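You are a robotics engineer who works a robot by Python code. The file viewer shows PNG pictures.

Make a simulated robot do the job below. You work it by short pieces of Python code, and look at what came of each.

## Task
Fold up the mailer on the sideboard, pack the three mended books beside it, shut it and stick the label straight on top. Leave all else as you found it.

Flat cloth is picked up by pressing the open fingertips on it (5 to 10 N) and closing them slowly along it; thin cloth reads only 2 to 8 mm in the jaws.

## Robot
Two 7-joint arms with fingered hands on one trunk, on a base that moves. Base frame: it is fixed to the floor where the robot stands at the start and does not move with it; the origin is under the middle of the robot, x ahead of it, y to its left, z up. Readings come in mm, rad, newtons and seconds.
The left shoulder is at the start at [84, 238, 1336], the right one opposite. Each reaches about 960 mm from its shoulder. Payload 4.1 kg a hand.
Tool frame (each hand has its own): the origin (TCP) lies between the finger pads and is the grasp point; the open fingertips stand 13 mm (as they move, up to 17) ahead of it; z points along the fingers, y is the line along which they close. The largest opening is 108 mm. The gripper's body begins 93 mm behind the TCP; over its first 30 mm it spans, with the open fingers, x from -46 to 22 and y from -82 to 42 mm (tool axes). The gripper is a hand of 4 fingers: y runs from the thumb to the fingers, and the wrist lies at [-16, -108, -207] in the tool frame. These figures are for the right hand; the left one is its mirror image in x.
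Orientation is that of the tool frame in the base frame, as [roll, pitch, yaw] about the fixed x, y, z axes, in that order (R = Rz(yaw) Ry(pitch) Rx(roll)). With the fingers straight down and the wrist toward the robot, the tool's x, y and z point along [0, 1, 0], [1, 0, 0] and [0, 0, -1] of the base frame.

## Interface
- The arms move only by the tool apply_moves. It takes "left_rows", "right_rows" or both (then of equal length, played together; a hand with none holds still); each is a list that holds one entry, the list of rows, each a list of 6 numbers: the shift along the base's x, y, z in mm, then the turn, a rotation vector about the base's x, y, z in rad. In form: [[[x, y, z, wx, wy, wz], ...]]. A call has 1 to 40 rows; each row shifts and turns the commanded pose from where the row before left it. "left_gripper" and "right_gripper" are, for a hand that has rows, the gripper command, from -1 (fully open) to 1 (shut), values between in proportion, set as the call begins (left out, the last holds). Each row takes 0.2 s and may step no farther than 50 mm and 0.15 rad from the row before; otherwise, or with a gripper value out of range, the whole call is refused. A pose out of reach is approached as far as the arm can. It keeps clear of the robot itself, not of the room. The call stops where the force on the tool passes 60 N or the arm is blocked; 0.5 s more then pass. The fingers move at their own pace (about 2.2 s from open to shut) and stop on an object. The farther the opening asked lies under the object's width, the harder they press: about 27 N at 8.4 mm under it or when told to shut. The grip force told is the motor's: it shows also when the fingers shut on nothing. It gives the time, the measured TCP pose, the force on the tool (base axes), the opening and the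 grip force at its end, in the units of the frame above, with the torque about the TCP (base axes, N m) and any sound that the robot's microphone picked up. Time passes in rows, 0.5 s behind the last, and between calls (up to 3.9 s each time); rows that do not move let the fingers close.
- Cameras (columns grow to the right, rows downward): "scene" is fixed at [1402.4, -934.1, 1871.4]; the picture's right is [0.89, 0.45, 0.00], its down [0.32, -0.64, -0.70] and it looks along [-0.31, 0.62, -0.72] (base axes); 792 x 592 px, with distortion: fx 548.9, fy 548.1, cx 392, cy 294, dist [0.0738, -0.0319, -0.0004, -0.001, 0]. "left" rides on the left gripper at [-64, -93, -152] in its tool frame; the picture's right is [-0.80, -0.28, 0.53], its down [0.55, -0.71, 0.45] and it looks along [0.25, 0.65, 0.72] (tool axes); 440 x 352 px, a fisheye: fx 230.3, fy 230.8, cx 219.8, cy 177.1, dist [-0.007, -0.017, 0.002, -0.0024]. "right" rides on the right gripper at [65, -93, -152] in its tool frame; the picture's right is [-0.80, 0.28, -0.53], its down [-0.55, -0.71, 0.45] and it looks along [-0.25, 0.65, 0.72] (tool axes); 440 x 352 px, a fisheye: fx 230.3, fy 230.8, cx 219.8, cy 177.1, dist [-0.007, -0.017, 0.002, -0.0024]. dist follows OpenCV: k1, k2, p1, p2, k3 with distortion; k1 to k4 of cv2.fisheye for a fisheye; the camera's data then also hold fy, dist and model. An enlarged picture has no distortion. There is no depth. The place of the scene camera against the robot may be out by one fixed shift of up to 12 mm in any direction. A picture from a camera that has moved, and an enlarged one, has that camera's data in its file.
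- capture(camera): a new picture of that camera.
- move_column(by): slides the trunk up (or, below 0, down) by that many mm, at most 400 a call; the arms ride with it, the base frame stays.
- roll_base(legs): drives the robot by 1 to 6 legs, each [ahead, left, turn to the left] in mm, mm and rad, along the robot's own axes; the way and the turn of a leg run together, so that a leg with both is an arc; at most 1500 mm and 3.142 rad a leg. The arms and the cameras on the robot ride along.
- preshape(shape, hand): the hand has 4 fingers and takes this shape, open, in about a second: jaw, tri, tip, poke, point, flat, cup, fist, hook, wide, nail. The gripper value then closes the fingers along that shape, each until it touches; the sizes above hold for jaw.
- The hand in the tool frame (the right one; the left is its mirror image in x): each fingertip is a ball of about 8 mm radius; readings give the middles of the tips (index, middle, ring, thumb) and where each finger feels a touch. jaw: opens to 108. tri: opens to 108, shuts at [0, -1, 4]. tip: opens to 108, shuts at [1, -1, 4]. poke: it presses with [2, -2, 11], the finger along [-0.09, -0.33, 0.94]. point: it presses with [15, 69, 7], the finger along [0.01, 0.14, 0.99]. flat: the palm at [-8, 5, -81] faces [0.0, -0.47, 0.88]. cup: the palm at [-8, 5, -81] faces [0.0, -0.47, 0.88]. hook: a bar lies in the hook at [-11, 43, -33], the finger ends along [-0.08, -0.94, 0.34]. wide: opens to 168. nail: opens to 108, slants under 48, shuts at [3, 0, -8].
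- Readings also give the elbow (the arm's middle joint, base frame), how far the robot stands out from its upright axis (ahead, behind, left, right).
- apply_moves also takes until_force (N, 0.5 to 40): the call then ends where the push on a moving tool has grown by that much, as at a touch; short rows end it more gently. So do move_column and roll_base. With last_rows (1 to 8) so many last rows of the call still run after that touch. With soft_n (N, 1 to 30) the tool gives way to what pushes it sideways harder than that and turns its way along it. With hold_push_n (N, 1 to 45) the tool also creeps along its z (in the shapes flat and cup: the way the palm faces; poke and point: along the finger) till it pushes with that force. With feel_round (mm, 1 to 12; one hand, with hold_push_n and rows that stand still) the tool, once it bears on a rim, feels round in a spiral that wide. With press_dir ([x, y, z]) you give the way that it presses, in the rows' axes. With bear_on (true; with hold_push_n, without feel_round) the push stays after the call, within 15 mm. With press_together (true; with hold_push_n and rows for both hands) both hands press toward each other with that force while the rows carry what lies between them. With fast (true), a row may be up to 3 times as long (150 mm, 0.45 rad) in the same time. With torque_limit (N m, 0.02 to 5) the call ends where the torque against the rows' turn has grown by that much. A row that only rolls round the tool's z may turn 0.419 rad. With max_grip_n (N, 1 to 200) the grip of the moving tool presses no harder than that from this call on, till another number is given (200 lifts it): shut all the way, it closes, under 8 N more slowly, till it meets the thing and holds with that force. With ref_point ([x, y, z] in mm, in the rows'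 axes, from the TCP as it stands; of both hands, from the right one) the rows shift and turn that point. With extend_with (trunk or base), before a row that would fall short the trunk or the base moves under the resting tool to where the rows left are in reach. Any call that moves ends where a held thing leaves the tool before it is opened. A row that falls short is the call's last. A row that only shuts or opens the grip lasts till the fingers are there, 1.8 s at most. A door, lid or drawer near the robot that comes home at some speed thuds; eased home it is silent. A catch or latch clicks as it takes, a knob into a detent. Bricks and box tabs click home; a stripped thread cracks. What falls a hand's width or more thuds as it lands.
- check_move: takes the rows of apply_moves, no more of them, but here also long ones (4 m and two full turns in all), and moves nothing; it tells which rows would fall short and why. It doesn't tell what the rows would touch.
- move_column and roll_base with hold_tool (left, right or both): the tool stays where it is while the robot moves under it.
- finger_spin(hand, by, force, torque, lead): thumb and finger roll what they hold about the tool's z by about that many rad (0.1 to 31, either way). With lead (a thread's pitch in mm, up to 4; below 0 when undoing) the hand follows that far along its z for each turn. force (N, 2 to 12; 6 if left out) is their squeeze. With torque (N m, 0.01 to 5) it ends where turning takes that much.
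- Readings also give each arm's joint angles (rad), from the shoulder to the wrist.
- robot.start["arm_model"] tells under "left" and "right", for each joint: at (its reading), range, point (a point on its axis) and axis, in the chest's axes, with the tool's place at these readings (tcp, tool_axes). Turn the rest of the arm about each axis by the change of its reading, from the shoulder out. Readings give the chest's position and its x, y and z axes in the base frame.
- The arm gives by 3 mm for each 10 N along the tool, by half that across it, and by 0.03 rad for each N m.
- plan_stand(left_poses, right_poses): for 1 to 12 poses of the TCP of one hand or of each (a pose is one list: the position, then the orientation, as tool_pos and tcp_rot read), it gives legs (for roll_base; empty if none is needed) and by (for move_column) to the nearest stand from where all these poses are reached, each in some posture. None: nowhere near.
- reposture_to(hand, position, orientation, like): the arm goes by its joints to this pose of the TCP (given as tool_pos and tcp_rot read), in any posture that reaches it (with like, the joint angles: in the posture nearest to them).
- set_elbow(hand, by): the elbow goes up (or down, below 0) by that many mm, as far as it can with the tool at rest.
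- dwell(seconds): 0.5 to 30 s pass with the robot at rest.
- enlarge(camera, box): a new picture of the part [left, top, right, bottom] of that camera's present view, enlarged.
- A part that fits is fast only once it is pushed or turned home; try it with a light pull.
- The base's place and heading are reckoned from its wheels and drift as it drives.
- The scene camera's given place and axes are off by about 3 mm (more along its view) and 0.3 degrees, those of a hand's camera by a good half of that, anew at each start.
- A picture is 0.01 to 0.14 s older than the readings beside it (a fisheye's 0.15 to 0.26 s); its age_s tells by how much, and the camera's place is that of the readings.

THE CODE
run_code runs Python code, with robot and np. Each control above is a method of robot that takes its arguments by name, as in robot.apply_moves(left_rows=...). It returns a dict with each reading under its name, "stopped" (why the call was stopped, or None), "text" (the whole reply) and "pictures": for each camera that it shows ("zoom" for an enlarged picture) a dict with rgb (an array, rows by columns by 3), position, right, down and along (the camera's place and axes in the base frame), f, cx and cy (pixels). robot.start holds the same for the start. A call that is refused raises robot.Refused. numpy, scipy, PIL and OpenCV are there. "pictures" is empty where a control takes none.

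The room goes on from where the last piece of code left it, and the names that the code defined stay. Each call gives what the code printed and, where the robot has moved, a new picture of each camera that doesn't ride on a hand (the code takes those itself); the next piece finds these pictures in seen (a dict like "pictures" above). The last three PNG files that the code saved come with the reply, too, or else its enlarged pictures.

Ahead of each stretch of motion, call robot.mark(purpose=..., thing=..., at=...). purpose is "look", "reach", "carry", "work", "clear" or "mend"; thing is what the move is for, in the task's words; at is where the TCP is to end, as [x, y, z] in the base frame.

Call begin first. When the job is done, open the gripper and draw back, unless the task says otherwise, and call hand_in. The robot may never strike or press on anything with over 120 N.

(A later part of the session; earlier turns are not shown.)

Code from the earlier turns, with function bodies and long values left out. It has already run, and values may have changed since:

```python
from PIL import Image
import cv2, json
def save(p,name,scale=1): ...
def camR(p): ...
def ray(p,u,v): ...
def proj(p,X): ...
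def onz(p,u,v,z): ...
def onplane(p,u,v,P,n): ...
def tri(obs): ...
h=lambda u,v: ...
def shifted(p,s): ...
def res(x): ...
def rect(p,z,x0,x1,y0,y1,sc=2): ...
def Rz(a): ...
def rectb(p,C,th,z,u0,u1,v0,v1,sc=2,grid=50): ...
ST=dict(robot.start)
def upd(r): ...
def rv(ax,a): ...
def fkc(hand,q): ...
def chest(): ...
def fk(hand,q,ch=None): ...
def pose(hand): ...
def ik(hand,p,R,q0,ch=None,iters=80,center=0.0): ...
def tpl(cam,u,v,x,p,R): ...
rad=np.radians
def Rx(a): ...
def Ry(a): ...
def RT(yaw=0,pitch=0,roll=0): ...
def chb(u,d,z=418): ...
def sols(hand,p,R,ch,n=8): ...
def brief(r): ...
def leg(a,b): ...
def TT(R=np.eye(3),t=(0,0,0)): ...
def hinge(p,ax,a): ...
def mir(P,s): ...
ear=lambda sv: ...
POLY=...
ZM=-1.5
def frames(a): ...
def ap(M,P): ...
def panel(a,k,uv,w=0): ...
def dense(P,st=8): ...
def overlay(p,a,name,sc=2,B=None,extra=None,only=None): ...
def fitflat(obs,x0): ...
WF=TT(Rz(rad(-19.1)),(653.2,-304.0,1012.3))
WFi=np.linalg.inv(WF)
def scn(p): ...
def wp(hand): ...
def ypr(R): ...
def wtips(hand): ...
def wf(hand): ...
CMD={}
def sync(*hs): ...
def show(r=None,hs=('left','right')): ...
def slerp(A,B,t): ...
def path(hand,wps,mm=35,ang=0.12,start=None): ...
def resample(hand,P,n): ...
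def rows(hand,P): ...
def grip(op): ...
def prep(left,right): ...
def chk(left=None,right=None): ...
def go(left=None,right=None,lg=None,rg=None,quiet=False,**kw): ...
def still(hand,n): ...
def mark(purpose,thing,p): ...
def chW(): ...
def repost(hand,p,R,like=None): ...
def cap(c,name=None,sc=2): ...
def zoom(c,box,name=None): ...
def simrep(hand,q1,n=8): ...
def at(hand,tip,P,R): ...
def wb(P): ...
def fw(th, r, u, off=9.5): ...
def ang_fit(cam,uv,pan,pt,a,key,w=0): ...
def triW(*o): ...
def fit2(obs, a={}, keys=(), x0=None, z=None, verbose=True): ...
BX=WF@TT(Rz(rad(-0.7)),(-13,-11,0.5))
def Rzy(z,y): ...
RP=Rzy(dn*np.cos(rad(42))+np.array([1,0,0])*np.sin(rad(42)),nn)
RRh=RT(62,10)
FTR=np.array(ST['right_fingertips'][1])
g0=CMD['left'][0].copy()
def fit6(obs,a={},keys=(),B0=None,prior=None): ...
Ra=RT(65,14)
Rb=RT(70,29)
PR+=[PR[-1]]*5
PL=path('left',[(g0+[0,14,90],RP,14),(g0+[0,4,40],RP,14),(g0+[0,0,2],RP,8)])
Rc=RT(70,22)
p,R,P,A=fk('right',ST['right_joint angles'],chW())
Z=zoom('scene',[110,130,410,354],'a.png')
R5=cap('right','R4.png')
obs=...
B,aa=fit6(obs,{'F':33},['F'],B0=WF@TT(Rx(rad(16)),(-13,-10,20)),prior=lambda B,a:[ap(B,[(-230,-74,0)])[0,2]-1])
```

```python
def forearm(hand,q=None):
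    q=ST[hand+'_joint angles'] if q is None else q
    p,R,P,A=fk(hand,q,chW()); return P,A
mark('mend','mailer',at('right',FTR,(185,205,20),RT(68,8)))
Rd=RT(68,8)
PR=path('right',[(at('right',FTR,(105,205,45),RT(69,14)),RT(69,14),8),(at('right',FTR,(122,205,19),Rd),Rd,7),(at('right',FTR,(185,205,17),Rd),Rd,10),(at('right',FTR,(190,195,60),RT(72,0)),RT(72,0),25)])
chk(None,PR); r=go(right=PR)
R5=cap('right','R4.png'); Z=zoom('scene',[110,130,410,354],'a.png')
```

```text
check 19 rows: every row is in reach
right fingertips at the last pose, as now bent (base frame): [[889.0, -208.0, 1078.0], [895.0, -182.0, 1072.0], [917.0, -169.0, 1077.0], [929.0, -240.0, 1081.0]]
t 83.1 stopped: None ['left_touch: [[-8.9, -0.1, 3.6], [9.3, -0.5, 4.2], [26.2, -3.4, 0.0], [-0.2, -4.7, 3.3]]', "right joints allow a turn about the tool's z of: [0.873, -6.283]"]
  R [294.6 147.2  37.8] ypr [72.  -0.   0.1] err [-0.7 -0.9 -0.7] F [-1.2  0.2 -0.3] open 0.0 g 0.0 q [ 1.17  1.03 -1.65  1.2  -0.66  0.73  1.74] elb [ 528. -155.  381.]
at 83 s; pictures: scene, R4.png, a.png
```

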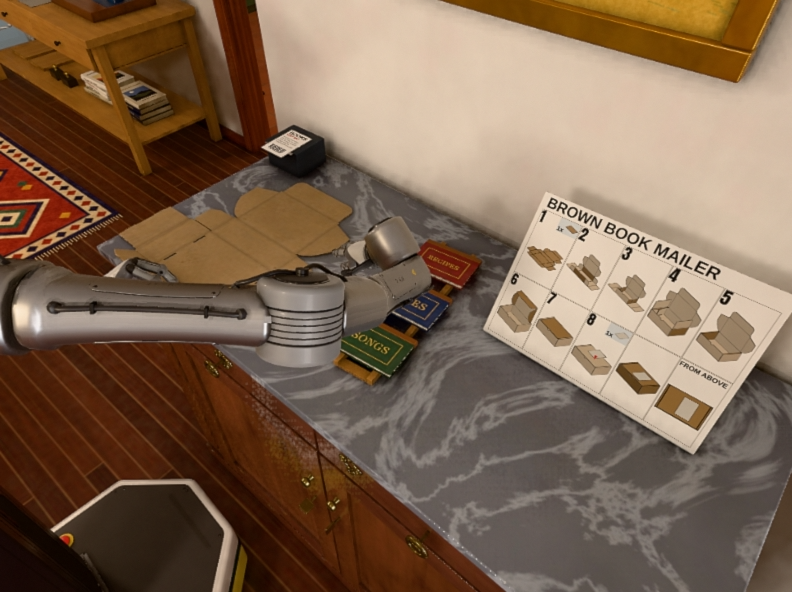

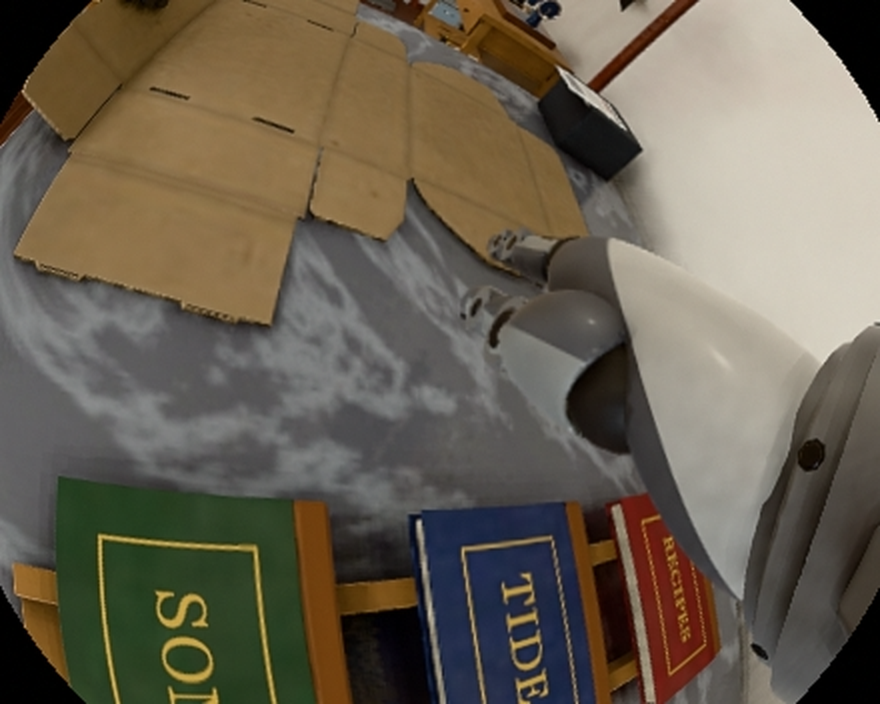

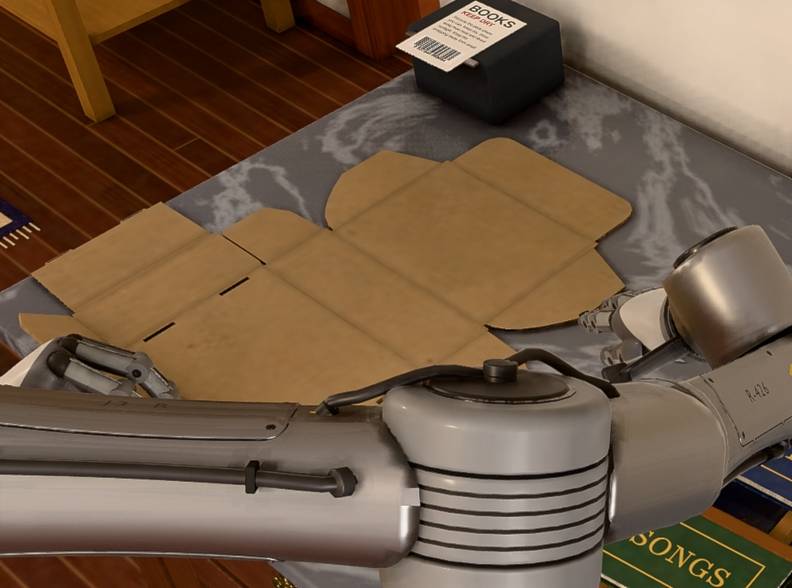

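```python
from matplotlib.path import Path as MPath
def chain(base,tip,L,side):
    base=np.array(base,float); tip=np.array(tip,float); d=tip-base; D=np.linalg.norm(d); e=d/D
    n=np.cross([1,0,0],e)*(-side); n/=np.linalg.norm(n)   # side +1: bulge to the back of the fingers
    tot=sum(L)
    def pts(a):
        ang=np.array([0,a,1.8*a]); V=np.stack([np.cos(ang),-np.sin(ang)],1)*np.array(L)[:,None]; return np.vstack([[0,0],np.cumsum(V,0)])
    lo,hi=0,2.0
    for _ in range(18):
        m=(lo+hi)/2
        if np.linalg.norm(pts(m)[-1])>D: lo=m
        else: hi=m
    Q=pts(lo); a=np.arctan2(Q[-1,1],Q[-1,0]); Q=Q@np.array([[np.cos(a),-np.sin(a)],[np.sin(a),np.cos(a)]]); Q*=D/Q[-1,0]
    return base+Q[:,:1]*e+Q[:,1:]*n
def handsph(hand,tips=None):
    s=1 if hand=='right' else -1; tips=np.array(ST[hand+'_fingertips'] if tips is None else tips,float); S=[]
    for i,(x,y,z) in enumerate([(9,25,-86),(-10,30,-83),(-28,25,-85)]):
        J=chain((s*x,y,z),tips[i],(46,27,19) if i!=1 else (49,29,19),1)
        for k,(a,b) in enumerate(zip(J[:-1],J[1:])):
            for t in (0,.5): S.append((a+(b-a)*t,10 if k<2 else 9.5-t*2,'f%d'%i))
        S.append((J[-1],8.5,'tip%d'%i))
    J=chain((s*0,-34,-98),tips[3],(48,35,20),-1)
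    for k,(a,b) in enumerate(zip(J[:-1],J[1:])):
        for t in (0,.5): S.append((a+(b-a)*t,[20,13,10.5][k]-t*[5,3,2][k],'th'))
    S.append((J[-1],8.5,'tip3'))
    for x in(3,-27):
        S+=[(np.array([s*x,2,-100.]),20,'palm'),(np.array([s*x,-25,-115.]),24,'palm')]
    S+=[(np.array([-16.*s,-62,-146]),40,'flange'),(np.array([-16.*s,-80,-170]),45,'flange'),(np.array([68.*s,-101,-161]),21,'cam'),(np.array([40.*s,-85,-158]),12,'cam')]
    return np.array([a for a,b,c in S]),np.array([b for a,b,c in S]),[c for a,b,c in S]
def armsph(hand,p,R,q=None,hs=None):
    C,r,nm=hs or handsph(hand); C=C@R.T+p; r=list(r); nm=list(nm); C=list(C)
    if q is not None:
        _,_,P,A=fk(hand,q,chW()); a=A[5]*(-1 if hand=='right' else 1); w=P[5]
        C.append(w-a*20); r.append(56); nm.append('wrist')
        for t in np.linspace(0,1,8): C.append((w+a*52)*(1-t)+P[3]*t); r.append(47+15*t); nm.append('fore')
        for t in np.linspace(0,1,5): C.append(P[3]*(1-t)+P[1]*t); r.append(66); nm.append('upper')
    else: C.append(p+R@[-16*(1 if hand=='right' else -1),-108,-207]); r.append(60); nm.append('wrist')
    return np.array(C),np.array(r),nm
def polydist(P,X):
    P=np.array(P,float); Q=np.roll(P,-1,0); ins=MPath(P).contains_points(X[:,:2]); d=Q-P
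    t=np.clip(((X[:,None,:2]-P)*d).sum(2)/(d*d).sum(1),0,1); e=np.linalg.norm(X[:,None,:2]-P-t[...,None]*d,axis=2).min(1); e[ins]=0
    return np.hypot(e,X[:,2]-ZM)-1.5
OBST={'books':([(330,-20),(490,10),(440,410),(272,385)],32),'table':([(-281,-176),(1300,-54),(1300,560),(-331,460)],-1.5),'disp':([(-300,330),(-165,338),(-172,455),(-308,447)],70)}
def clear(S,a,B=None,thr=8,skip=()):
    C,r,nm=S; B=WFi@(BX if B is None else B); M=frames(a); out={}
    for k,P in POLY.items():
        d=polydist(P,ap(np.linalg.inv(B@M[k]),C))-r
        for i in np.where(d<thr)[0]: out[(nm[i],k)]=min(out.get((nm[i],k),99),d[i])
    for k,(P,z) in OBST.items():
        X=C.copy(); X[:,2]=np.maximum(X[:,2]-z,0)+ZM; d=polydist(P,X)+1.5-r
        for i in np.where(d<thr)[0]: out[(nm[i],k)]=min(out.get((nm[i],k),99),d[i])
    return ' '.join('%s-%s:%.0f'%(*k,v) for k,v in sorted(out.items(),key=lambda t:t[1]) if k[0] not in skip)
def pair(S1,S2):
    d=np.linalg.norm(S1[0][:,None]-S2[0][None],axis=2)-S1[1][:,None]-S2[1][None]; i,j=np.unravel_index(d.argmin(),d.shape); return '%s/%s:%.0f'%(S1[2][i],S2[2][j],d[i,j])
def track(hand,P,q=None):
    q=np.array(ST[hand+'_joint angles']) if q is None else q; out=[]
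    for p,R in P:
        q,e1,e2,_=ik(hand,p,R,q,chW(),iters=20,center=0.05); out.append(q)
        if e1>3: print('  ik short',p.round(),round(e1))
    return out
obs=[(R5,*h(271,324),'base',(268,71.5)),(R5,*h(14,254),'base',(268,-71.5)),(R5,*h(387,238),'base',(186,132)),(R5,*h(273,125),'base',(110,41)),(R5,*h(169,93),'base',(110,-41)),(R5,*h(411,180),'base',(106,151)),(R5,*h(305,216),'base',(188,79))]
BX,_=fit2(obs)
Bs,_=fit2([(Z,234,286,'base',(-110,41)),(Z,159,331,'base',(-110,-41)),(Z,162,202,'base',(-268,71.5)),(Z,31,273,'base',(-268,-71.5)),(Z,625,287,'base',(170,271)),(Z,383,151,'base',(-170,271)),(Z,487,326,'base',(106,151))])
for nm,uv in{'end1':(0,293),'end2':(230,165),'end3':(410,70)}.items(): print(nm,ap(WFi,onz(Z,*uv,1010)))
```

```text
Traceback (most recent call last):
  File "code43", line 2, in <module>
    from matplotlib.path import Path as MPath
ModuleNotFoundError: No module named 'matplotlib'
at 83 s; pictures: none, as the robot has not moved
```

```python
def inpoly(P,X):
    Q=np.roll(P,-1,0); x=X[:,:1]; y=X[:,1:2]
    c=((P[:,1]>y)!=(Q[:,1]>y))&(x<(Q[:,0]-P[:,0])*(y-P[:,1])/(Q[:,1]-P[:,1]+1e-12)+P[:,0]); return c.sum(1)%2==1
def chain(base,tip,L,side):
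    base=np.array(base,float); tip=np.array(tip,float); d=tip-base; D=np.linalg.norm(d); e=d/D
    n=np.cross([1,0,0],e)*(-side); n/=np.linalg.norm(n)
    def pts(a):
        ang=np.array([0,a,1.8*a]); V=np.stack([np.cos(ang),-np.sin(ang)],1)*np.array(L)[:,None]; return np.vstack([[0,0],np.cumsum(V,0)])
    lo,hi=0,2.0
    for _ in range(18):
        m=(lo+hi)/2
        if np.linalg.norm(pts(m)[-1])>D: lo=m
        else: hi=m
    Q=pts(lo); a=np.arctan2(Q[-1,1],Q[-1,0]); Q=Q@np.array([[np.cos(a),-np.sin(a)],[np.sin(a),np.cos(a)]]); Q*=D/Q[-1,0]
    return base+Q[:,:1]*e+Q[:,1:]*n
def handsph(hand,tips=None):
    s=1 if hand=='right' else -1; tips=np.array(ST[hand+'_fingertips'] if tips is None else tips,float); S=[]
    for i,(x,y,z) in enumerate([(9,27,-80),(-10,31,-78),(-28,27,-80)]):
        J=chain((s*x,y,z),tips[i],(47,28,19) if i!=1 else (50,30,20),1)
        for k,(a,b) in enumerate(zip(J[:-1],J[1:])):
            for t in (0,.5): S.append((a+(b-a)*t,10 if k<2 else 9.5-t*2,'f%d'%i))
        S.append((J[-1],8.5,'tip%d'%i))
    J=chain((s*0,-30,-100),tips[3],(50,39,20),-1)
    for k,(a,b) in enumerate(zip(J[:-1],J[1:])):
        for t in (0,.5): S.append((a+(b-a)*t,[20,13,10.5][k]-t*[5,3,2][k],'th'))
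    S.append((J[-1],8.5,'tip3'))
    for x in(3,-27):
        S+=[(np.array([s*x,4,-98.]),20,'palm'),(np.array([s*x,-25,-115.]),24,'palm')]
    S+=[(np.array([-16.*s,-62,-146]),40,'flange'),(np.array([-16.*s,-80,-170]),45,'flange'),(np.array([68.*s,-101,-161]),21,'cam'),(np.array([40.*s,-85,-158]),12,'cam')]
    return np.array([a for a,b,c in S]),np.array([b for a,b,c in S]),[c for a,b,c in S]
def armsph(hand,p,R,q=None,hs=None):
    C,r,nm=hs or handsph(hand); C=C@R.T+p; r=list(r); nm=list(nm); C=list(C)
    if q is not None:
        _,_,P,A=fk(hand,q,chW()); a=A[5]*(-1 if hand=='right' else 1); w=P[5]
        C.append(w-a*20); r.append(56); nm.append('wrist')
        for t in np.linspace(0,1,8): C.append((w+a*52)*(1-t)+P[3]*t); r.append(47+15*t); nm.append('fore')
        for t in np.linspace(0,1,5): C.append(P[3]*(1-t)+P[1]*t); r.append(66); nm.append('upper')
    else: C.append(p+R@[-16*(1 if hand=='right' else -1),-108,-207]); r.append(60); nm.append('wrist')
    return np.array(C),np.array(r),nm
def polydist(P,X):
    P=np.array(P,float); Q=np.roll(P,-1,0); ins=inpoly(P,X); d=Q-P
    t=np.clip(((X[:,None,:2]-P)*d).sum(2)/(d*d).sum(1),0,1); e=np.linalg.norm(X[:,None,:2]-P-t[...,None]*d,axis=2).min(1); e[ins]=0
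    return np.hypot(e,X[:,2]-ZM)-1.5
OBST={'books':([(335,-30),(495,0),(440,410),(272,385)],32),'table':([(-281,-176),(1300,-54),(1300,560),(-331,460)],-1.5),'disp':([(-300,330),(-165,338),(-172,455),(-308,447)],70)}
def clear(S,a,B=None,thr=8,skip=()):
    C,r,nm=S; B=WFi@(BX if B is None else B); M=frames(a); out={}
    for k,P in POLY.items():
        d=polydist(P,ap(np.linalg.inv(B@M[k]),C))-r
        for i in np.where(d<thr)[0]: out[(nm[i],k)]=min(out.get((nm[i],k),99),d[i])
    for k,(P,z) in OBST.items():
        X=C.copy(); X[:,2]=np.maximum(X[:,2]-z,0)+ZM; d=polydist(P,X)+1.5-r
        for i in np.where(d<thr)[0]: out[(nm[i],k)]=min(out.get((nm[i],k),99),d[i])
    return ' '.join('%s-%s:%.0f'%(*k,v) for k,v in sorted(out.items(),key=lambda t:t[1]) if k[0] not in skip)
def pair(S1,S2):
    d=np.linalg.norm(S1[0][:,None]-S2[0][None],axis=2)-S1[1][:,None]-S2[1][None]; i,j=np.unravel_index(d.argmin(),d.shape); return '%s/%s:%.0f'%(S1[2][i],S2[2][j],d[i,j])
def track(hand,P,q=None):
    q=np.array(ST[hand+'_joint angles']) if q is None else q; out=[]
    for p,R in P:
        q,e1,e2,_=ik(hand,p,R,q,chW(),iters=20,center=0.05); out.append(q)
        if e1>3: print('  ik short',p.round(),round(e1))
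    return out
def drawS(cam,Ss,name,sc=1.5):
    im=cv2.resize(np.asarray(cam['rgb']),None,fx=sc,fy=sc,interpolation=cv2.INTER_CUBIC)
    for C,r,nm in Ss:
        X=ap(WF,C); uv=proj(cam,X)*sc; d=(X-cam['position'])@np.array(cam['along'])
        for q,rr,dd in zip(uv,r,d):
            if dd>50: cv2.circle(im,(int(q[0]),int(q[1])),int(rr*cam['f']*sc/dd),(0,255,0),1,cv2.LINE_AA)
    Image.fromarray(im).save(name)
obs=[(R5,*h(271,324),'base',(268,71.5)),(R5,*h(14,254),'base',(268,-71.5)),(R5,*h(387,238),'base',(186,132)),(R5,*h(273,125),'base',(110,41)),(R5,*h(169,93),'base',(110,-41)),(R5,*h(411,180),'base',(106,151)),(R5,*h(305,216),'base',(188,79))]
BX,_=fit2(obs)
Bs,_=fit2([(Z,234,286,'base',(-110,41)),(Z,159,331,'base',(-110,-41)),(Z,162,202,'base',(-268,71.5)),(Z,31,273,'base',(-268,-71.5)),(Z,625,287,'base',(170,271)),(Z,383,151,'base',(-170,271)),(Z,487,326,'base',(106,151))])
for nm,uv in{'end1':(0,293),'end2':(230,165),'end3':(410,70)}.items(): print(nm,ap(WFi,onz(Z,*uv,1010)))
def nowS(hd): return armsph(hd,*wp(hd),ST[hd+'_joint angles'])
drawS(zoom('scene',[60,130,460,430]),[nowS('left'),nowS('right')],'a.png')
```

```text
pose [-23.27 -15.83   4.59] {} res mm [0.6 0.5 2.6 1.1 1.4 3.2 0.3]
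pose [-24.78 -19.29   5.25] {} res mm [0.9 0.8 0.9 1.9 2.8 2.4 3.1]
end1 [-283.31 -145.81   -2.3 ]
end2 [-310.4   109.94   -2.3 ]
end3 [-327.28  344.6    -2.3 ]
at 83 s; pictures: a.png
```

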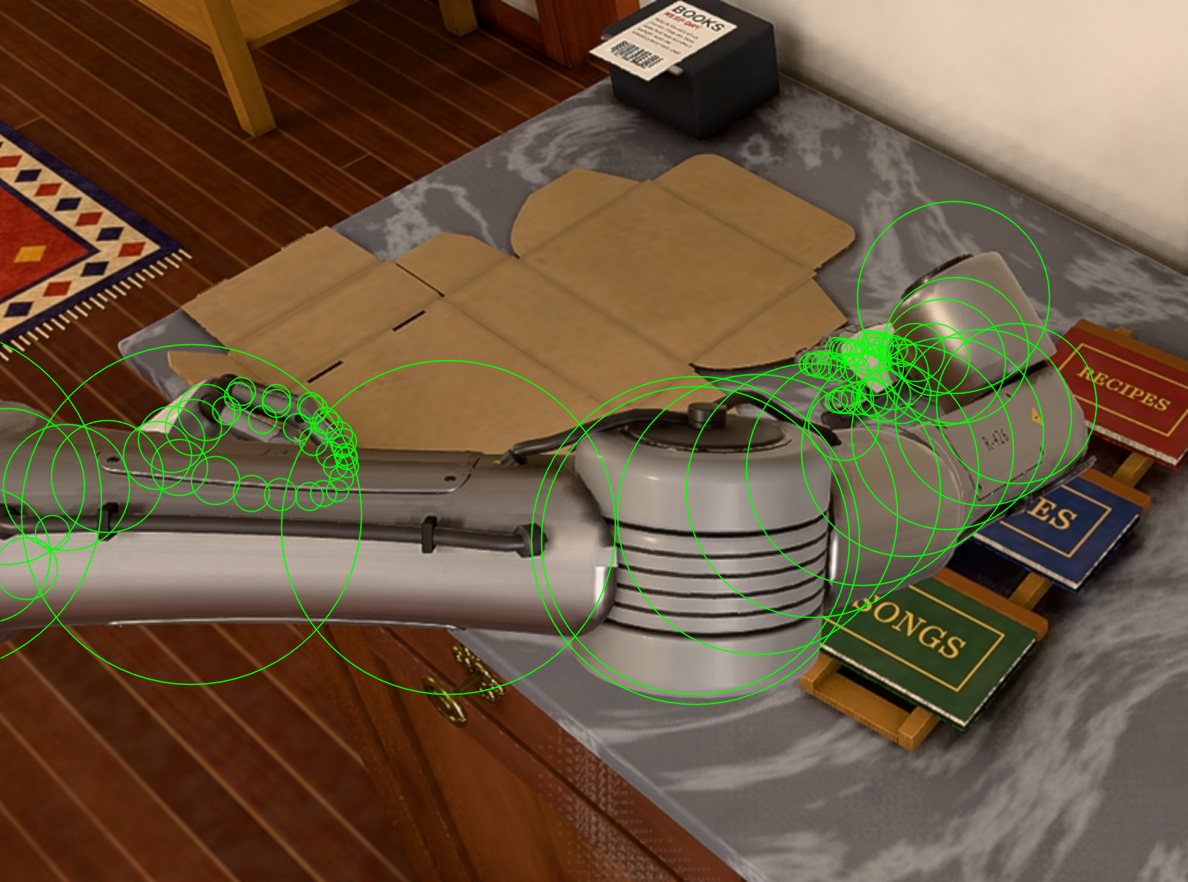

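```python
BX=WF@TT(Rz(rad(4.8)),(-23.5,-16.5,0.5))
def Rb_(yaw,pitch=0,roll=0): return (WFi@BX)[:3,:3]@RT(yaw,pitch,roll)
FTR=np.array(ST['right_fingertips'][1])
RRh=Rb_(88,-16); pRh=at('right',FTR,wb((15,120,9)),RRh)
qR=track('right',path('right',[(pRh,RRh)]))[-1]; SR=armsph('right',pRh,RRh,qR); print(qR)
def foldL(al,f=0.85):
    H=WFi@BX@hinge((0,77,ZM),(-1,0,0),al)@np.linalg.inv(WFi@BX); H2=WFi@BX@hinge((0,77,ZM),(-1,0,0),al*f)@np.linalg.inv(WFi@BX)
    return ap(H,g0+[0,0,2]),H2[:3,:3]@RP
als=np.arange(6,85,6); PL=[foldL(a) for a in als]; qs=track('left',PL)
for a,(p,R),q in zip(als,PL,qs):
    B=BX@hinge((0,77,ZM),(-1,0,0),a); aa={'B':a,'F':33+.15*a}; SL=armsph('left',p,R,q)
    print(a,p.round(),q,'| R:',clear(SR,aa,B,12,skip=('tip0','tip1','tip2')),'| L:',clear(SL,aa,B,3,skip=('tip0','tip1','tip2','tip3')),pair(SL,SR))
chk(PL,resample('right',path('right',[(pRh+[0,0,15],RRh)]),3)+[(pRh+[0,0,15],RRh)]*(len(PL)-3))
```

```text
[ 1.38  0.63 -1.76  1.2  -1.07  0.83  2.12]
6 [  20. -130.   58.] [-0.49  0.22 -0.7   2.17 -0.06  0.02  0.39] | R: f1-B:8 f1-table:10 | L: th-F:-3 f2/f0:173
12 [  19. -123.   78.] [-0.47  0.21 -0.7   2.25 -0.09 -0.17  0.47] | R: f1-B:8 f1-table:10 | L: th-F:-2 f2/f0:169
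18 [  19. -113.   97.] [-0.42  0.2  -0.7   2.33 -0.12 -0.35  0.58] | R: f1-B:8 f1-table:10 | L: th-F:-1 f2/f0:163
24 [  18. -102.  115.] [-0.34  0.21 -0.71  2.39 -0.14 -0.54  0.69] | R: f1-B:8 f1-table:10 | L: th-F:-0 f1/palm:155
30 [ 17. -89. 131.] [-0.24  0.23 -0.71  2.43 -0.13 -0.73  0.81] | R: f1-B:8 f1-table:10 | L: th-F:1 f1/palm:144
36 [ 15. -75. 147.] [-0.12  0.26 -0.7   2.47 -0.09 -0.91  0.92] | R: f1-B:8 f1-table:10 | L: th-F:2 f0-F:2 f1/palm:133
42 [ 14. -59. 160.] [-0.    0.28 -0.67  2.48 -0.01 -1.07  1.02] | R: f1-B:8 f1-table:10 | L: f0-F:1 th-F:3 f1/palm:123
48 [ 13. -41. 172.] [ 0.11  0.31 -0.63  2.48  0.09 -1.2   1.11] | R: f1-B:8 f1-table:10 | L: f0-F:-0 f1/palm:112
54 [ 11. -23. 182.] [ 0.22  0.33 -0.59  2.46  0.21 -1.3   1.19] | R: f1-B:8 f1-table:10 | L: f0-F:-1 f1/palm:103
60 [  9.  -3. 190.] [ 0.31  0.36 -0.54  2.42  0.33 -1.38  1.27] | R: cam-eFr:2 f1-B:8 f1-table:10 | L: f0-F:-3 f0/wrist:93
66 [  8.  17. 196.] [ 0.4   0.39 -0.51  2.37  0.46 -1.42  1.33] | R: cam-eFr:-15 f1-B:8 f1-table:10 | L: f0-F:-4 f0/wrist:82
72 [  6.  38. 200.] [ 0.48  0.43 -0.48  2.3   0.59 -1.44  1.39] | R: cam-eFr:-6 f1-B:8 f1-table:10 wrist-eFr:12 | L: f0-F:-5 f0/wrist:74
78 [  4.  59. 201.] [ 0.55  0.47 -0.47  2.21  0.71 -1.44  1.44] | R: flange-eFr:-9 cam-eFr:-3 wrist-eFr:-2 f1-B:8 f1-table:10 tip3-base:12 | L: f0-F:-6 f1-F:2 tip0/wrist:68
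84 [  2.  80. 201.] [ 0.62  0.51 -0.48  2.12  0.82 -1.43  1.47] | R: flange-eFr:-32 wrist-eFr:-7 flange-F:3 f1-B:8 tip3-base:8 th-base:9 f0-base:10 wrist-F:10 f1-table:10 | L: f0-F:-8 f1-F:1 tip0/flange:63
check 14 rows: every row is in reach
left fingertips at the last pose, as now bent (base frame): [[693.0, -227.0, 1215.0], [680.0, -226.0, 1202.0], [664.0, -226.0, 1193.0], [683.0, -239.0, 1214.0]]
right fingertips at the last pose, as now bent (base frame): [[671.0, -226.0, 1044.0], [669.0, -200.0, 1036.0], [682.0, -180.0, 1044.0], [716.0, -241.0, 1062.0]]
at 83 s; pictures: scene
```

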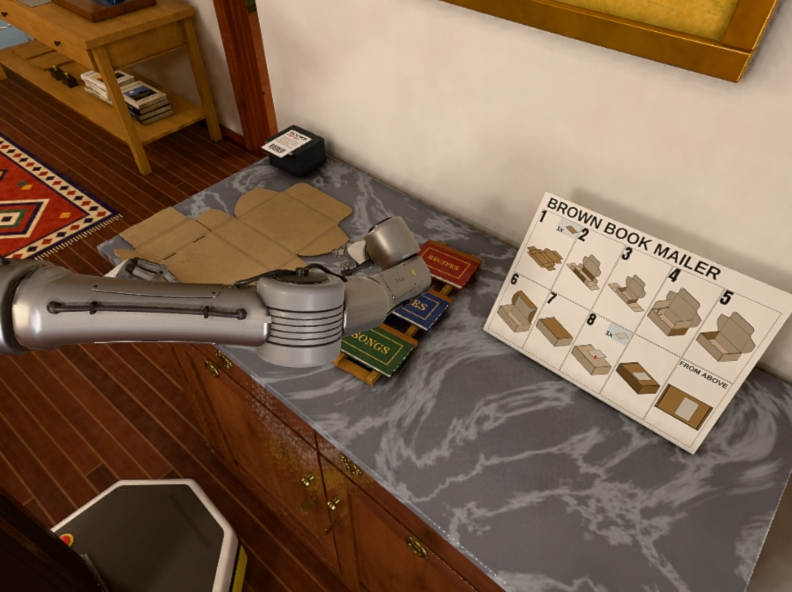

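```python
RRh=Rb_(108,-14,14); pRh=at('right',FTR,wb((10,114,9)),RRh)
PRh=path('right',[(pRh+[30,15,45],RRh),(pRh+[0,0,10],RRh,20)])
qR=track('right',PRh)[-1]; SR=armsph('right',pRh,RRh,qR); print(qR, ap(np.linalg.inv(WFi@BX),np.array(ST['right_fingertips'])@RRh.T+pRh))
als=np.arange(60,100,6); PL=[foldL(a,.9) for a in als]; qs=track('left',[foldL(a,.9) for a in np.arange(6,100,6)])[9:]
for a,(p,R),q in zip(als,PL,qs):
    B=BX@hinge((0,77,ZM),(-1,0,0),a); aa={'B':a,'F':33+.1*a}; SL=armsph('left',p,R,q)
    print(a,p.round(),q,'| R:',clear(SR,aa,B,12,skip=('tip0','tip1','tip2')),'| L:',clear(SL,aa,B,3,skip=('tip0','tip1','tip2','tip3')),pair(SL,SR))
chk(None,PRh)
```

```text
[ 1.34  0.3  -1.65  0.47 -0.92  1.45  1.53] [[ 26.6   94.87  21.28]
 [ 10.   114.     9.  ]
 [  9.43 138.83   9.36]
 [ 70.8  112.61  37.47]]
60 [  9.  -3. 190.] [ 0.33  0.36 -0.53  2.42  0.38 -1.42  1.3 ] | R: f1-B:8 f2-B:8 f1-table:10 f2-lid:10 f2-table:10 | L: f0-F:2 th-F:3 f1/palm:123
66 [  8.  17. 196.] [ 0.42  0.4  -0.5   2.36  0.52 -1.46  1.37] | R: f1-B:8 f2-B:8 f1-table:10 f2-lid:10 f2-table:10 | L: f0-F:1 f1/palm:111
72 [  6.  38. 200.] [ 0.5   0.44 -0.48  2.28  0.65 -1.47  1.43] | R: f1-B:8 f2-B:8 f1-table:10 f2-lid:10 f2-table:10 | L: f0-F:-0 f1/palm:99
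78 [  4.  59. 201.] [ 0.58  0.49 -0.47  2.19  0.78 -1.46  1.47] | R: f1-B:8 f2-B:8 f1-table:10 f2-lid:10 f2-table:10 | L: f0-F:-1 f1/palm:88
84 [  2.  80. 201.] [ 0.65  0.52 -0.48  2.09  0.9  -1.45  1.5 ] | R: f1-B:8 f2-B:8 f1-table:10 f2-lid:10 f2-table:10 | L: f0-F:-2 f1/palm:78
90 [  1. 101. 198.] [ 0.72  0.55 -0.5   1.98  1.02 -1.43  1.51] | R: cam-eFr:4 f1-B:8 f2-B:8 f1-table:10 f2-lid:10 f2-table:10 f0-base:12 | L: f0-F:-3 f0/flange:69
96 [ -1. 122. 193.] [ 0.79  0.57 -0.52  1.85  1.13 -1.41  1.5 ] | R: cam-eFr:-1 f1-B:8 f2-B:8 f0-base:9 f1-table:10 f2-lid:10 f2-table:10 | L: f0-F:-3 f0/flange:58
check 10 rows: every row is in reach
right fingertips at the last pose, as now bent (base frame): [[673.0, -226.0, 1045.0], [662.0, -204.0, 1031.0], [668.0, -180.0, 1033.0], [721.0, -220.0, 1061.0]]
at 83 s; pictures: scene
```

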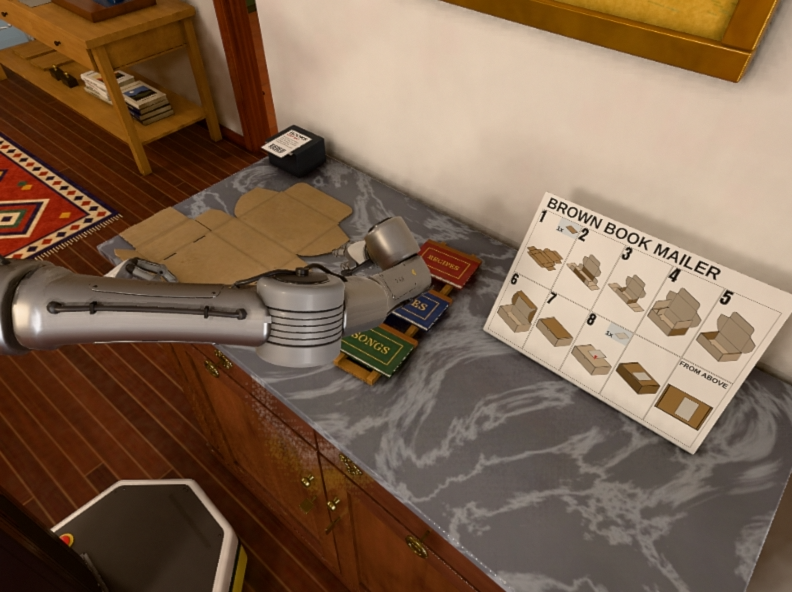

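```python
RRh=Rb_(105,-14,12); pRh=at('right',FTR,wb((18,114,9)),RRh)
mark('work','mailer',pRh)
r=go(right=path('right',[(pRh+[30,15,45],RRh),(pRh+[0,0,10],RRh,20)]),quiet=True)
r=go(right=path('right',[(pRh+[0,0,-10],RRh,3)]),until_force=4,quiet=True)
r=go(right=still('right',6),hold_push_n=20,press_dir=[0,0,-1],bear_on=True); print(ap(np.linalg.inv(WFi@BX),wtips('right')))
mark('work','mailer',foldL(84,.9)[0])
PL=[foldL(a,.9) for a in np.arange(4,45,5)]
r=go(PL+[PL[-1]]); 
Z=zoom('scene',[110,100,410,324]); overlay(Z,{'B':44,'F':40},'a.png',1.3,B=BX@hinge((0,77,ZM),(-1,0,0),44))
```

```text
t 90.0 stopped: None ['left_mean force: [-0.47, 1.9, -0.61]', 'left_touch: [[-9.6, 0.2, 3.8], [11.2, -1.1, 3.9], [26.8, -2.7, -0.1], [-1.5, -4.2, 1.9]]', 'right_mean force: [3.93, -0.37, 12.15]', 'right_still pressing with: 20', 'right_touch: [-, [-10.9, 116.9, -18.3], [-36.8, 107.1, -21.9], -]', "right joints allow a turn about the tool's z of: [1.047, -0.175]"]
  R [ 96.8 129.5   6.9] ypr [110.6 -11.   11.4] err [0. 0. 0.] F [ 5.9  0.4 16.8] open 0.0 g 0.1 q [ 1.34  0.38 -1.81  0.63 -0.72  1.28  1.52] elb [298. -64. 338.]
[[ 33.02  94.6   14.  ]
 [ 14.31 112.38   4.74]
 [ 16.83 140.07   5.95]
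 [ 78.98 109.69  27.84]]
t 92.5 stopped: None ['left_touch: [[-11.7, 0.5, 4.5], [8.7, -2.4, 4.3], -, [0.6, -4.1, 2.8]]', 'right_still pressing with: 20', 'right_touch: [-, [-12.6, 115.9, -15.9], [-36.7, 106.1, -19.8], -]', "left joints allow a turn about the tool's z of: [4.538, -0.698]"]
  L [ 14.3 -52.8 163.3] ypr [-13.4  22.2 -43. ] err [ 0.8  0.1 -1.1] F [ 0.  -1.6 -2.3] open 0.0 g 15.9 q [ 0.03  0.22 -0.62  2.49  0.07 -1.2   0.99] elb [-270. -418.   36.]
at 93 s; pictures: scene, a.png
```

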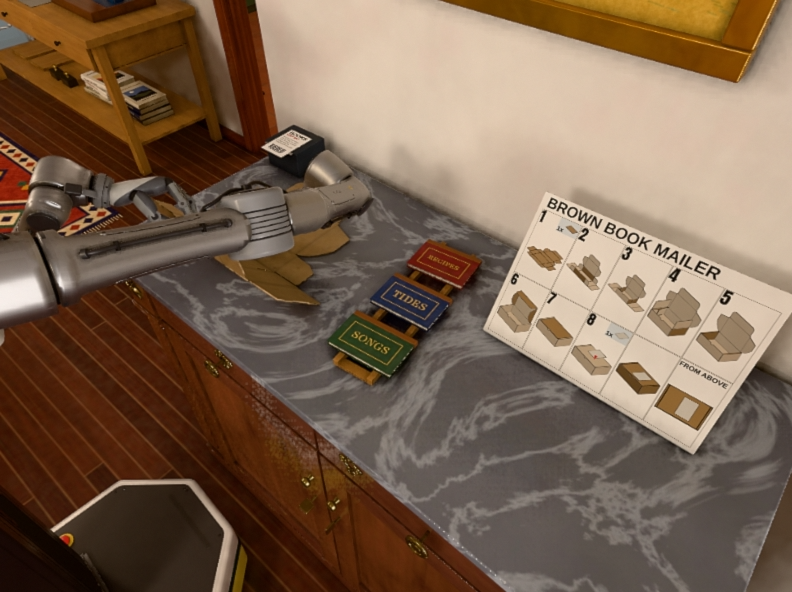

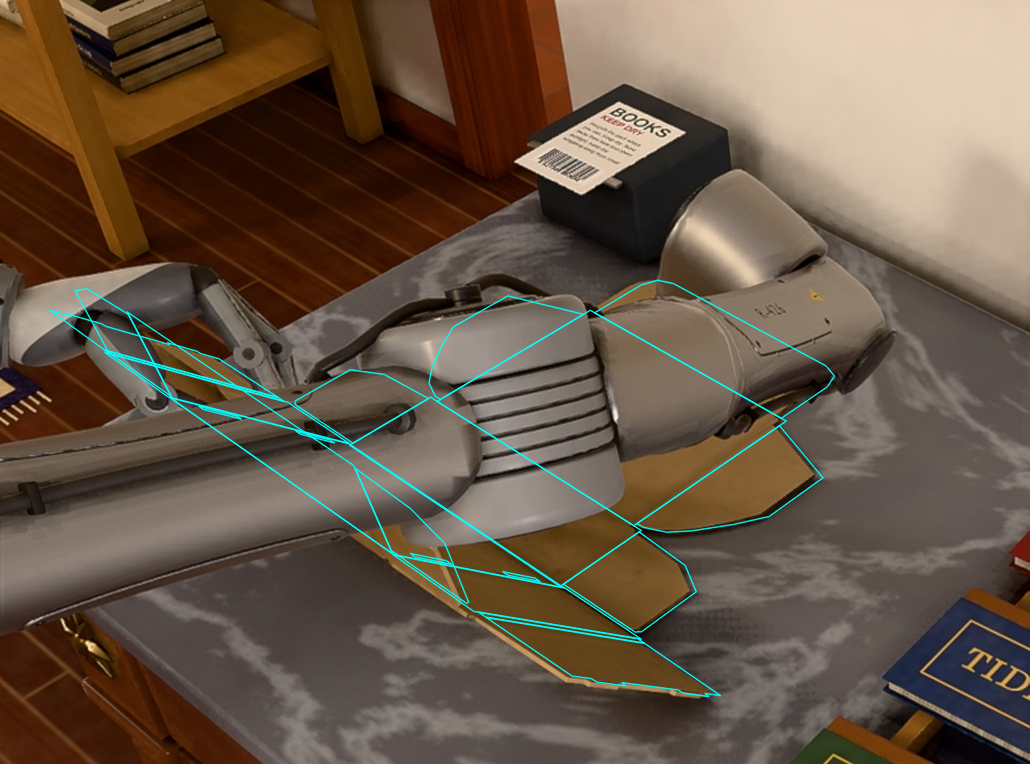

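```python
PL=[foldL(a,.9) for a in np.arange(49,85,5)]
r=go(PL+[PL[-1]]*3)
Z=zoom('scene',[110,100,410,324]); overlay(Z,{'B':84,'F':40},'a.png',1.3,B=BX@hinge((0,77,ZM),(-1,0,0),84))
PL=[foldL(a,.9) for a in np.arange(78,33,-6)]
r=go(PL+[PL[-1]]*2); show(None,('right',))
```

```text
t 95.3 stopped: None ['left_mean force: [-0.23, -1.44, 0.08]', 'left_touch: [[-11.0, -0.2, 4.3], [7.7, -2.2, 3.0], -, [0.3, -3.6, 4.7]]', 'right_mean force: [2.89, -1.43, 19.59]', 'right_still pressing with: 20', 'right_touch: [-, [-12.2, 115.7, -16.9], [-35.6, 105.1, -19.9], -]', "left joints allow a turn about the tool's z of: [4.014, -1.745]"]
  L [  4.4  81.  201.3] ypr [ 21.8 -27.7 -43.3] err [2.1 0.8 0.8] F [-0.6 -1.1  0.5] open 0.0 g 16.1 q [ 0.58  0.22 -0.24  2.07  0.74 -1.73  1.28] elb [-253. -209.  122.]
t 97.8 stopped: None ['left_mean force: [-0.12, -0.49, 0.28]', 'left_touch: [[-9.6, 0.3, 3.0], [9.3, -2.0, 3.4], [27.1, -4.4, -1.6], [-0.5, -4.7, 3.0]]', 'right_mean force: [1.45, -1.39, 18.77]', 'right_still pressing with: 20', 'right_touch: [-, [-12.4, 115.2, -16.7], [-35.3, 106.3, -19.9], -]', "left joints allow a turn about the tool's z of: [4.189, -0.524]"]
  L [ 17.1 -74.7 146.3] ypr [-19.6  31.5 -40. ] err [ 1.8  0.  -0.3] F [ 0.  -0.7 -0.2] open 0.0 g 16.0 q [-0.12  0.23 -0.68  2.48 -0.06 -0.97  0.89] elb [-272. -481.   37.]
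  R [ 94.8 128.3   7. ] ypr [110.9 -10.1  11.2] err [-1.9 -1.2  0.1] F [ 0.8 -1.1 19. ] open 0.0 g 0.1 q [ 1.33  0.38 -1.8   0.62 -0.72  1.28  1.5 ] elb [299. -62. 338.]
at 98 s; pictures: scene, a.png
```

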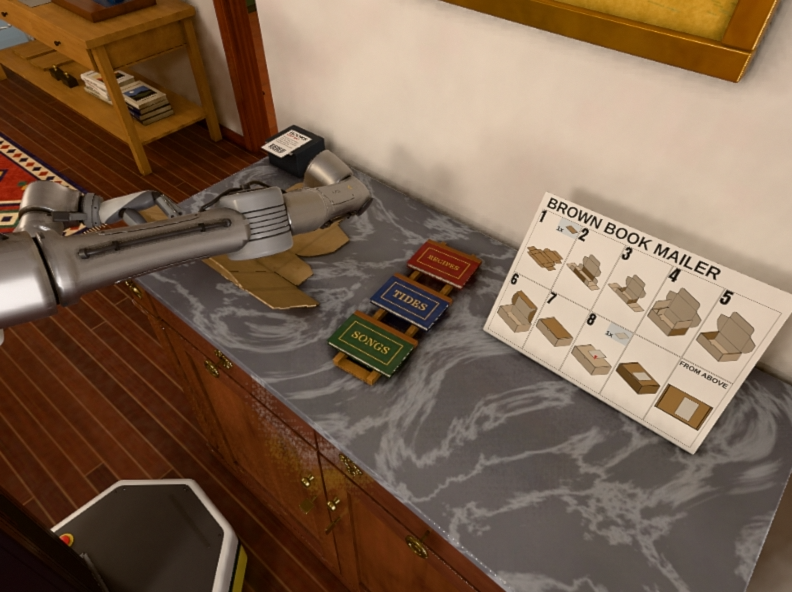

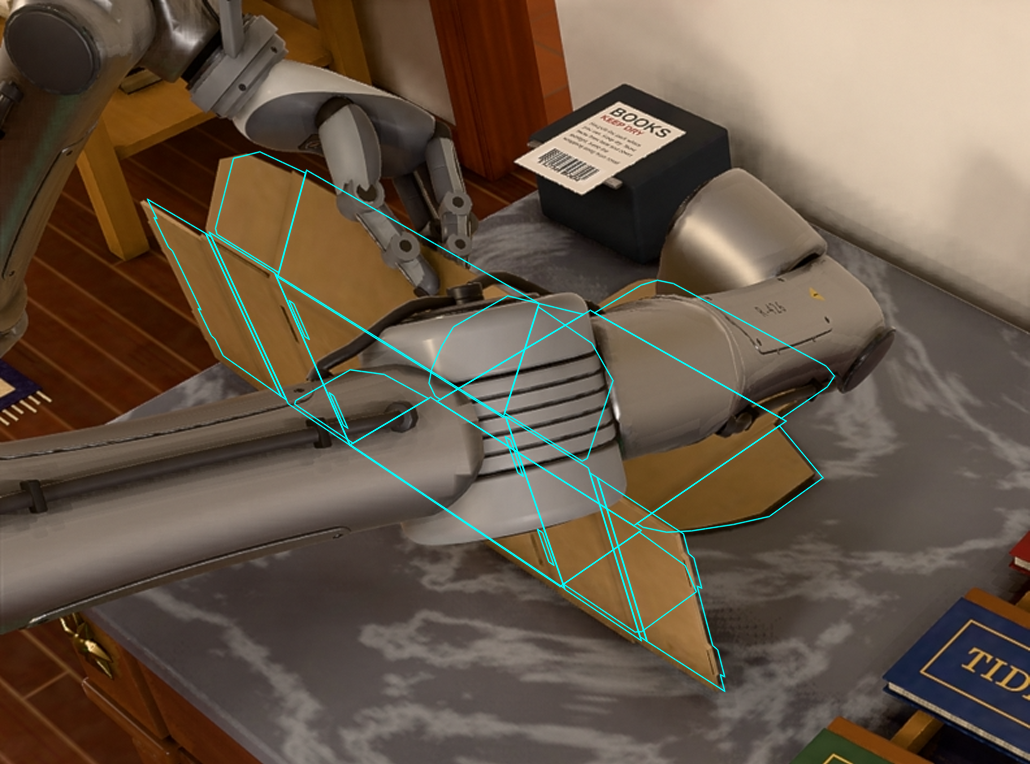

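```python
mark('reach','mailer',wb((300,190,20)))
r=go(right=path('right',[(CMD['right'][0]+[0,0,20],None,10)]),quiet=True); sync('right')
Rw=Rb_(78,3)
PR=path('right',[(at('right',FTR,wb((110,170,60)),slerp(RRh,Rw,.5)),slerp(RRh,Rw,.5)),(at('right',FTR,wb((200,205,55)),Rw),Rw)])
qs=track('right',PR)
B=BX@hinge((0,77,ZM),(-1,0,0),36)
for (p,R),q in zip(PR,qs): print(p.round(),q,clear(armsph('right',p,R,q),{'B':36,'F':36},B,15))
chk(None,PR); r=go(right=PR)
mark('work','mailer',g0)
PL=[foldL(a,.9) for a in np.arange(31.5,-0.1,-4.5)]
r=go(PL+[PL[-1]]*1)
R5=cap('right'); overlay(R5,{'B':30,'F':33},'R4.png'); Z=zoom('scene',[110,100,410,324]); overlay(Z,{'B':30,'F':33},'a.png',1.3)
```

```text
[127. 140.  30.] [ 1.34  0.5  -1.74  0.73 -0.77  1.24  1.58] tip1-B:13
[158. 151.  41.] [ 1.31  0.59 -1.68  0.79 -0.78  1.2   1.59] 
[189. 163.  53.] [ 1.28  0.68 -1.62  0.82 -0.78  1.17  1.6 ] 
[216. 168.  44.] [ 1.22  0.74 -1.56  0.85 -0.77  1.11  1.59] 
[243. 173.  36.] [ 1.15  0.79 -1.5   0.86 -0.75  1.06  1.56] 
[270. 178.  28.] [ 1.09  0.83 -1.43  0.87 -0.72  1.02  1.53] 
check 6 rows: every row is in reach
right fingertips at the last pose, as now bent (base frame): [[869.0, -189.0, 1068.0], [878.0, -161.0, 1057.0], [889.0, -145.0, 1069.0], [914.0, -213.0, 1071.0]]
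t 101.3 stopped: None ['left_touch: [[-7.6, 1.0, 4.1], [9.4, -2.5, 3.0], [26.4, -3.2, -2.3], [-0.1, -4.3, 3.8]]', "right joints allow a turn about the tool's z of: [1.047, -0.698]"]
  R [271.6 178.7  27.9] ypr [82.3  1.6  0.1] err [ 2.   0.4 -0.1] F [ 0.5 -0.2  0.6] open 0.0 g 0.1 q [ 1.15  0.86 -1.58  0.93 -0.62  0.95  1.53] elb [ 478. -124.  343.]
t 103.7 stopped: None ['left_touch: [[-9.1, 0.7, 4.1], [8.5, -1.4, 2.8], [27.1, -2.5, -1.5], [-1.2, -3.2, 3.0]]', "left joints allow a turn about the tool's z of: [5.061, -0.349]"]
  L [  22.6 -134.7   37. ] ypr [-36.4  63.  -22.1] err [ 2.2  0.2 -0.2] F [ 0.1 -1.   2.4] open 0.0 g 16.0 q [-0.51  0.19 -0.67  2.02 -0.27  0.23  0.53] elb [-245. -631.   72.]
at 104 s; pictures: scene, R4.png, a.png
```

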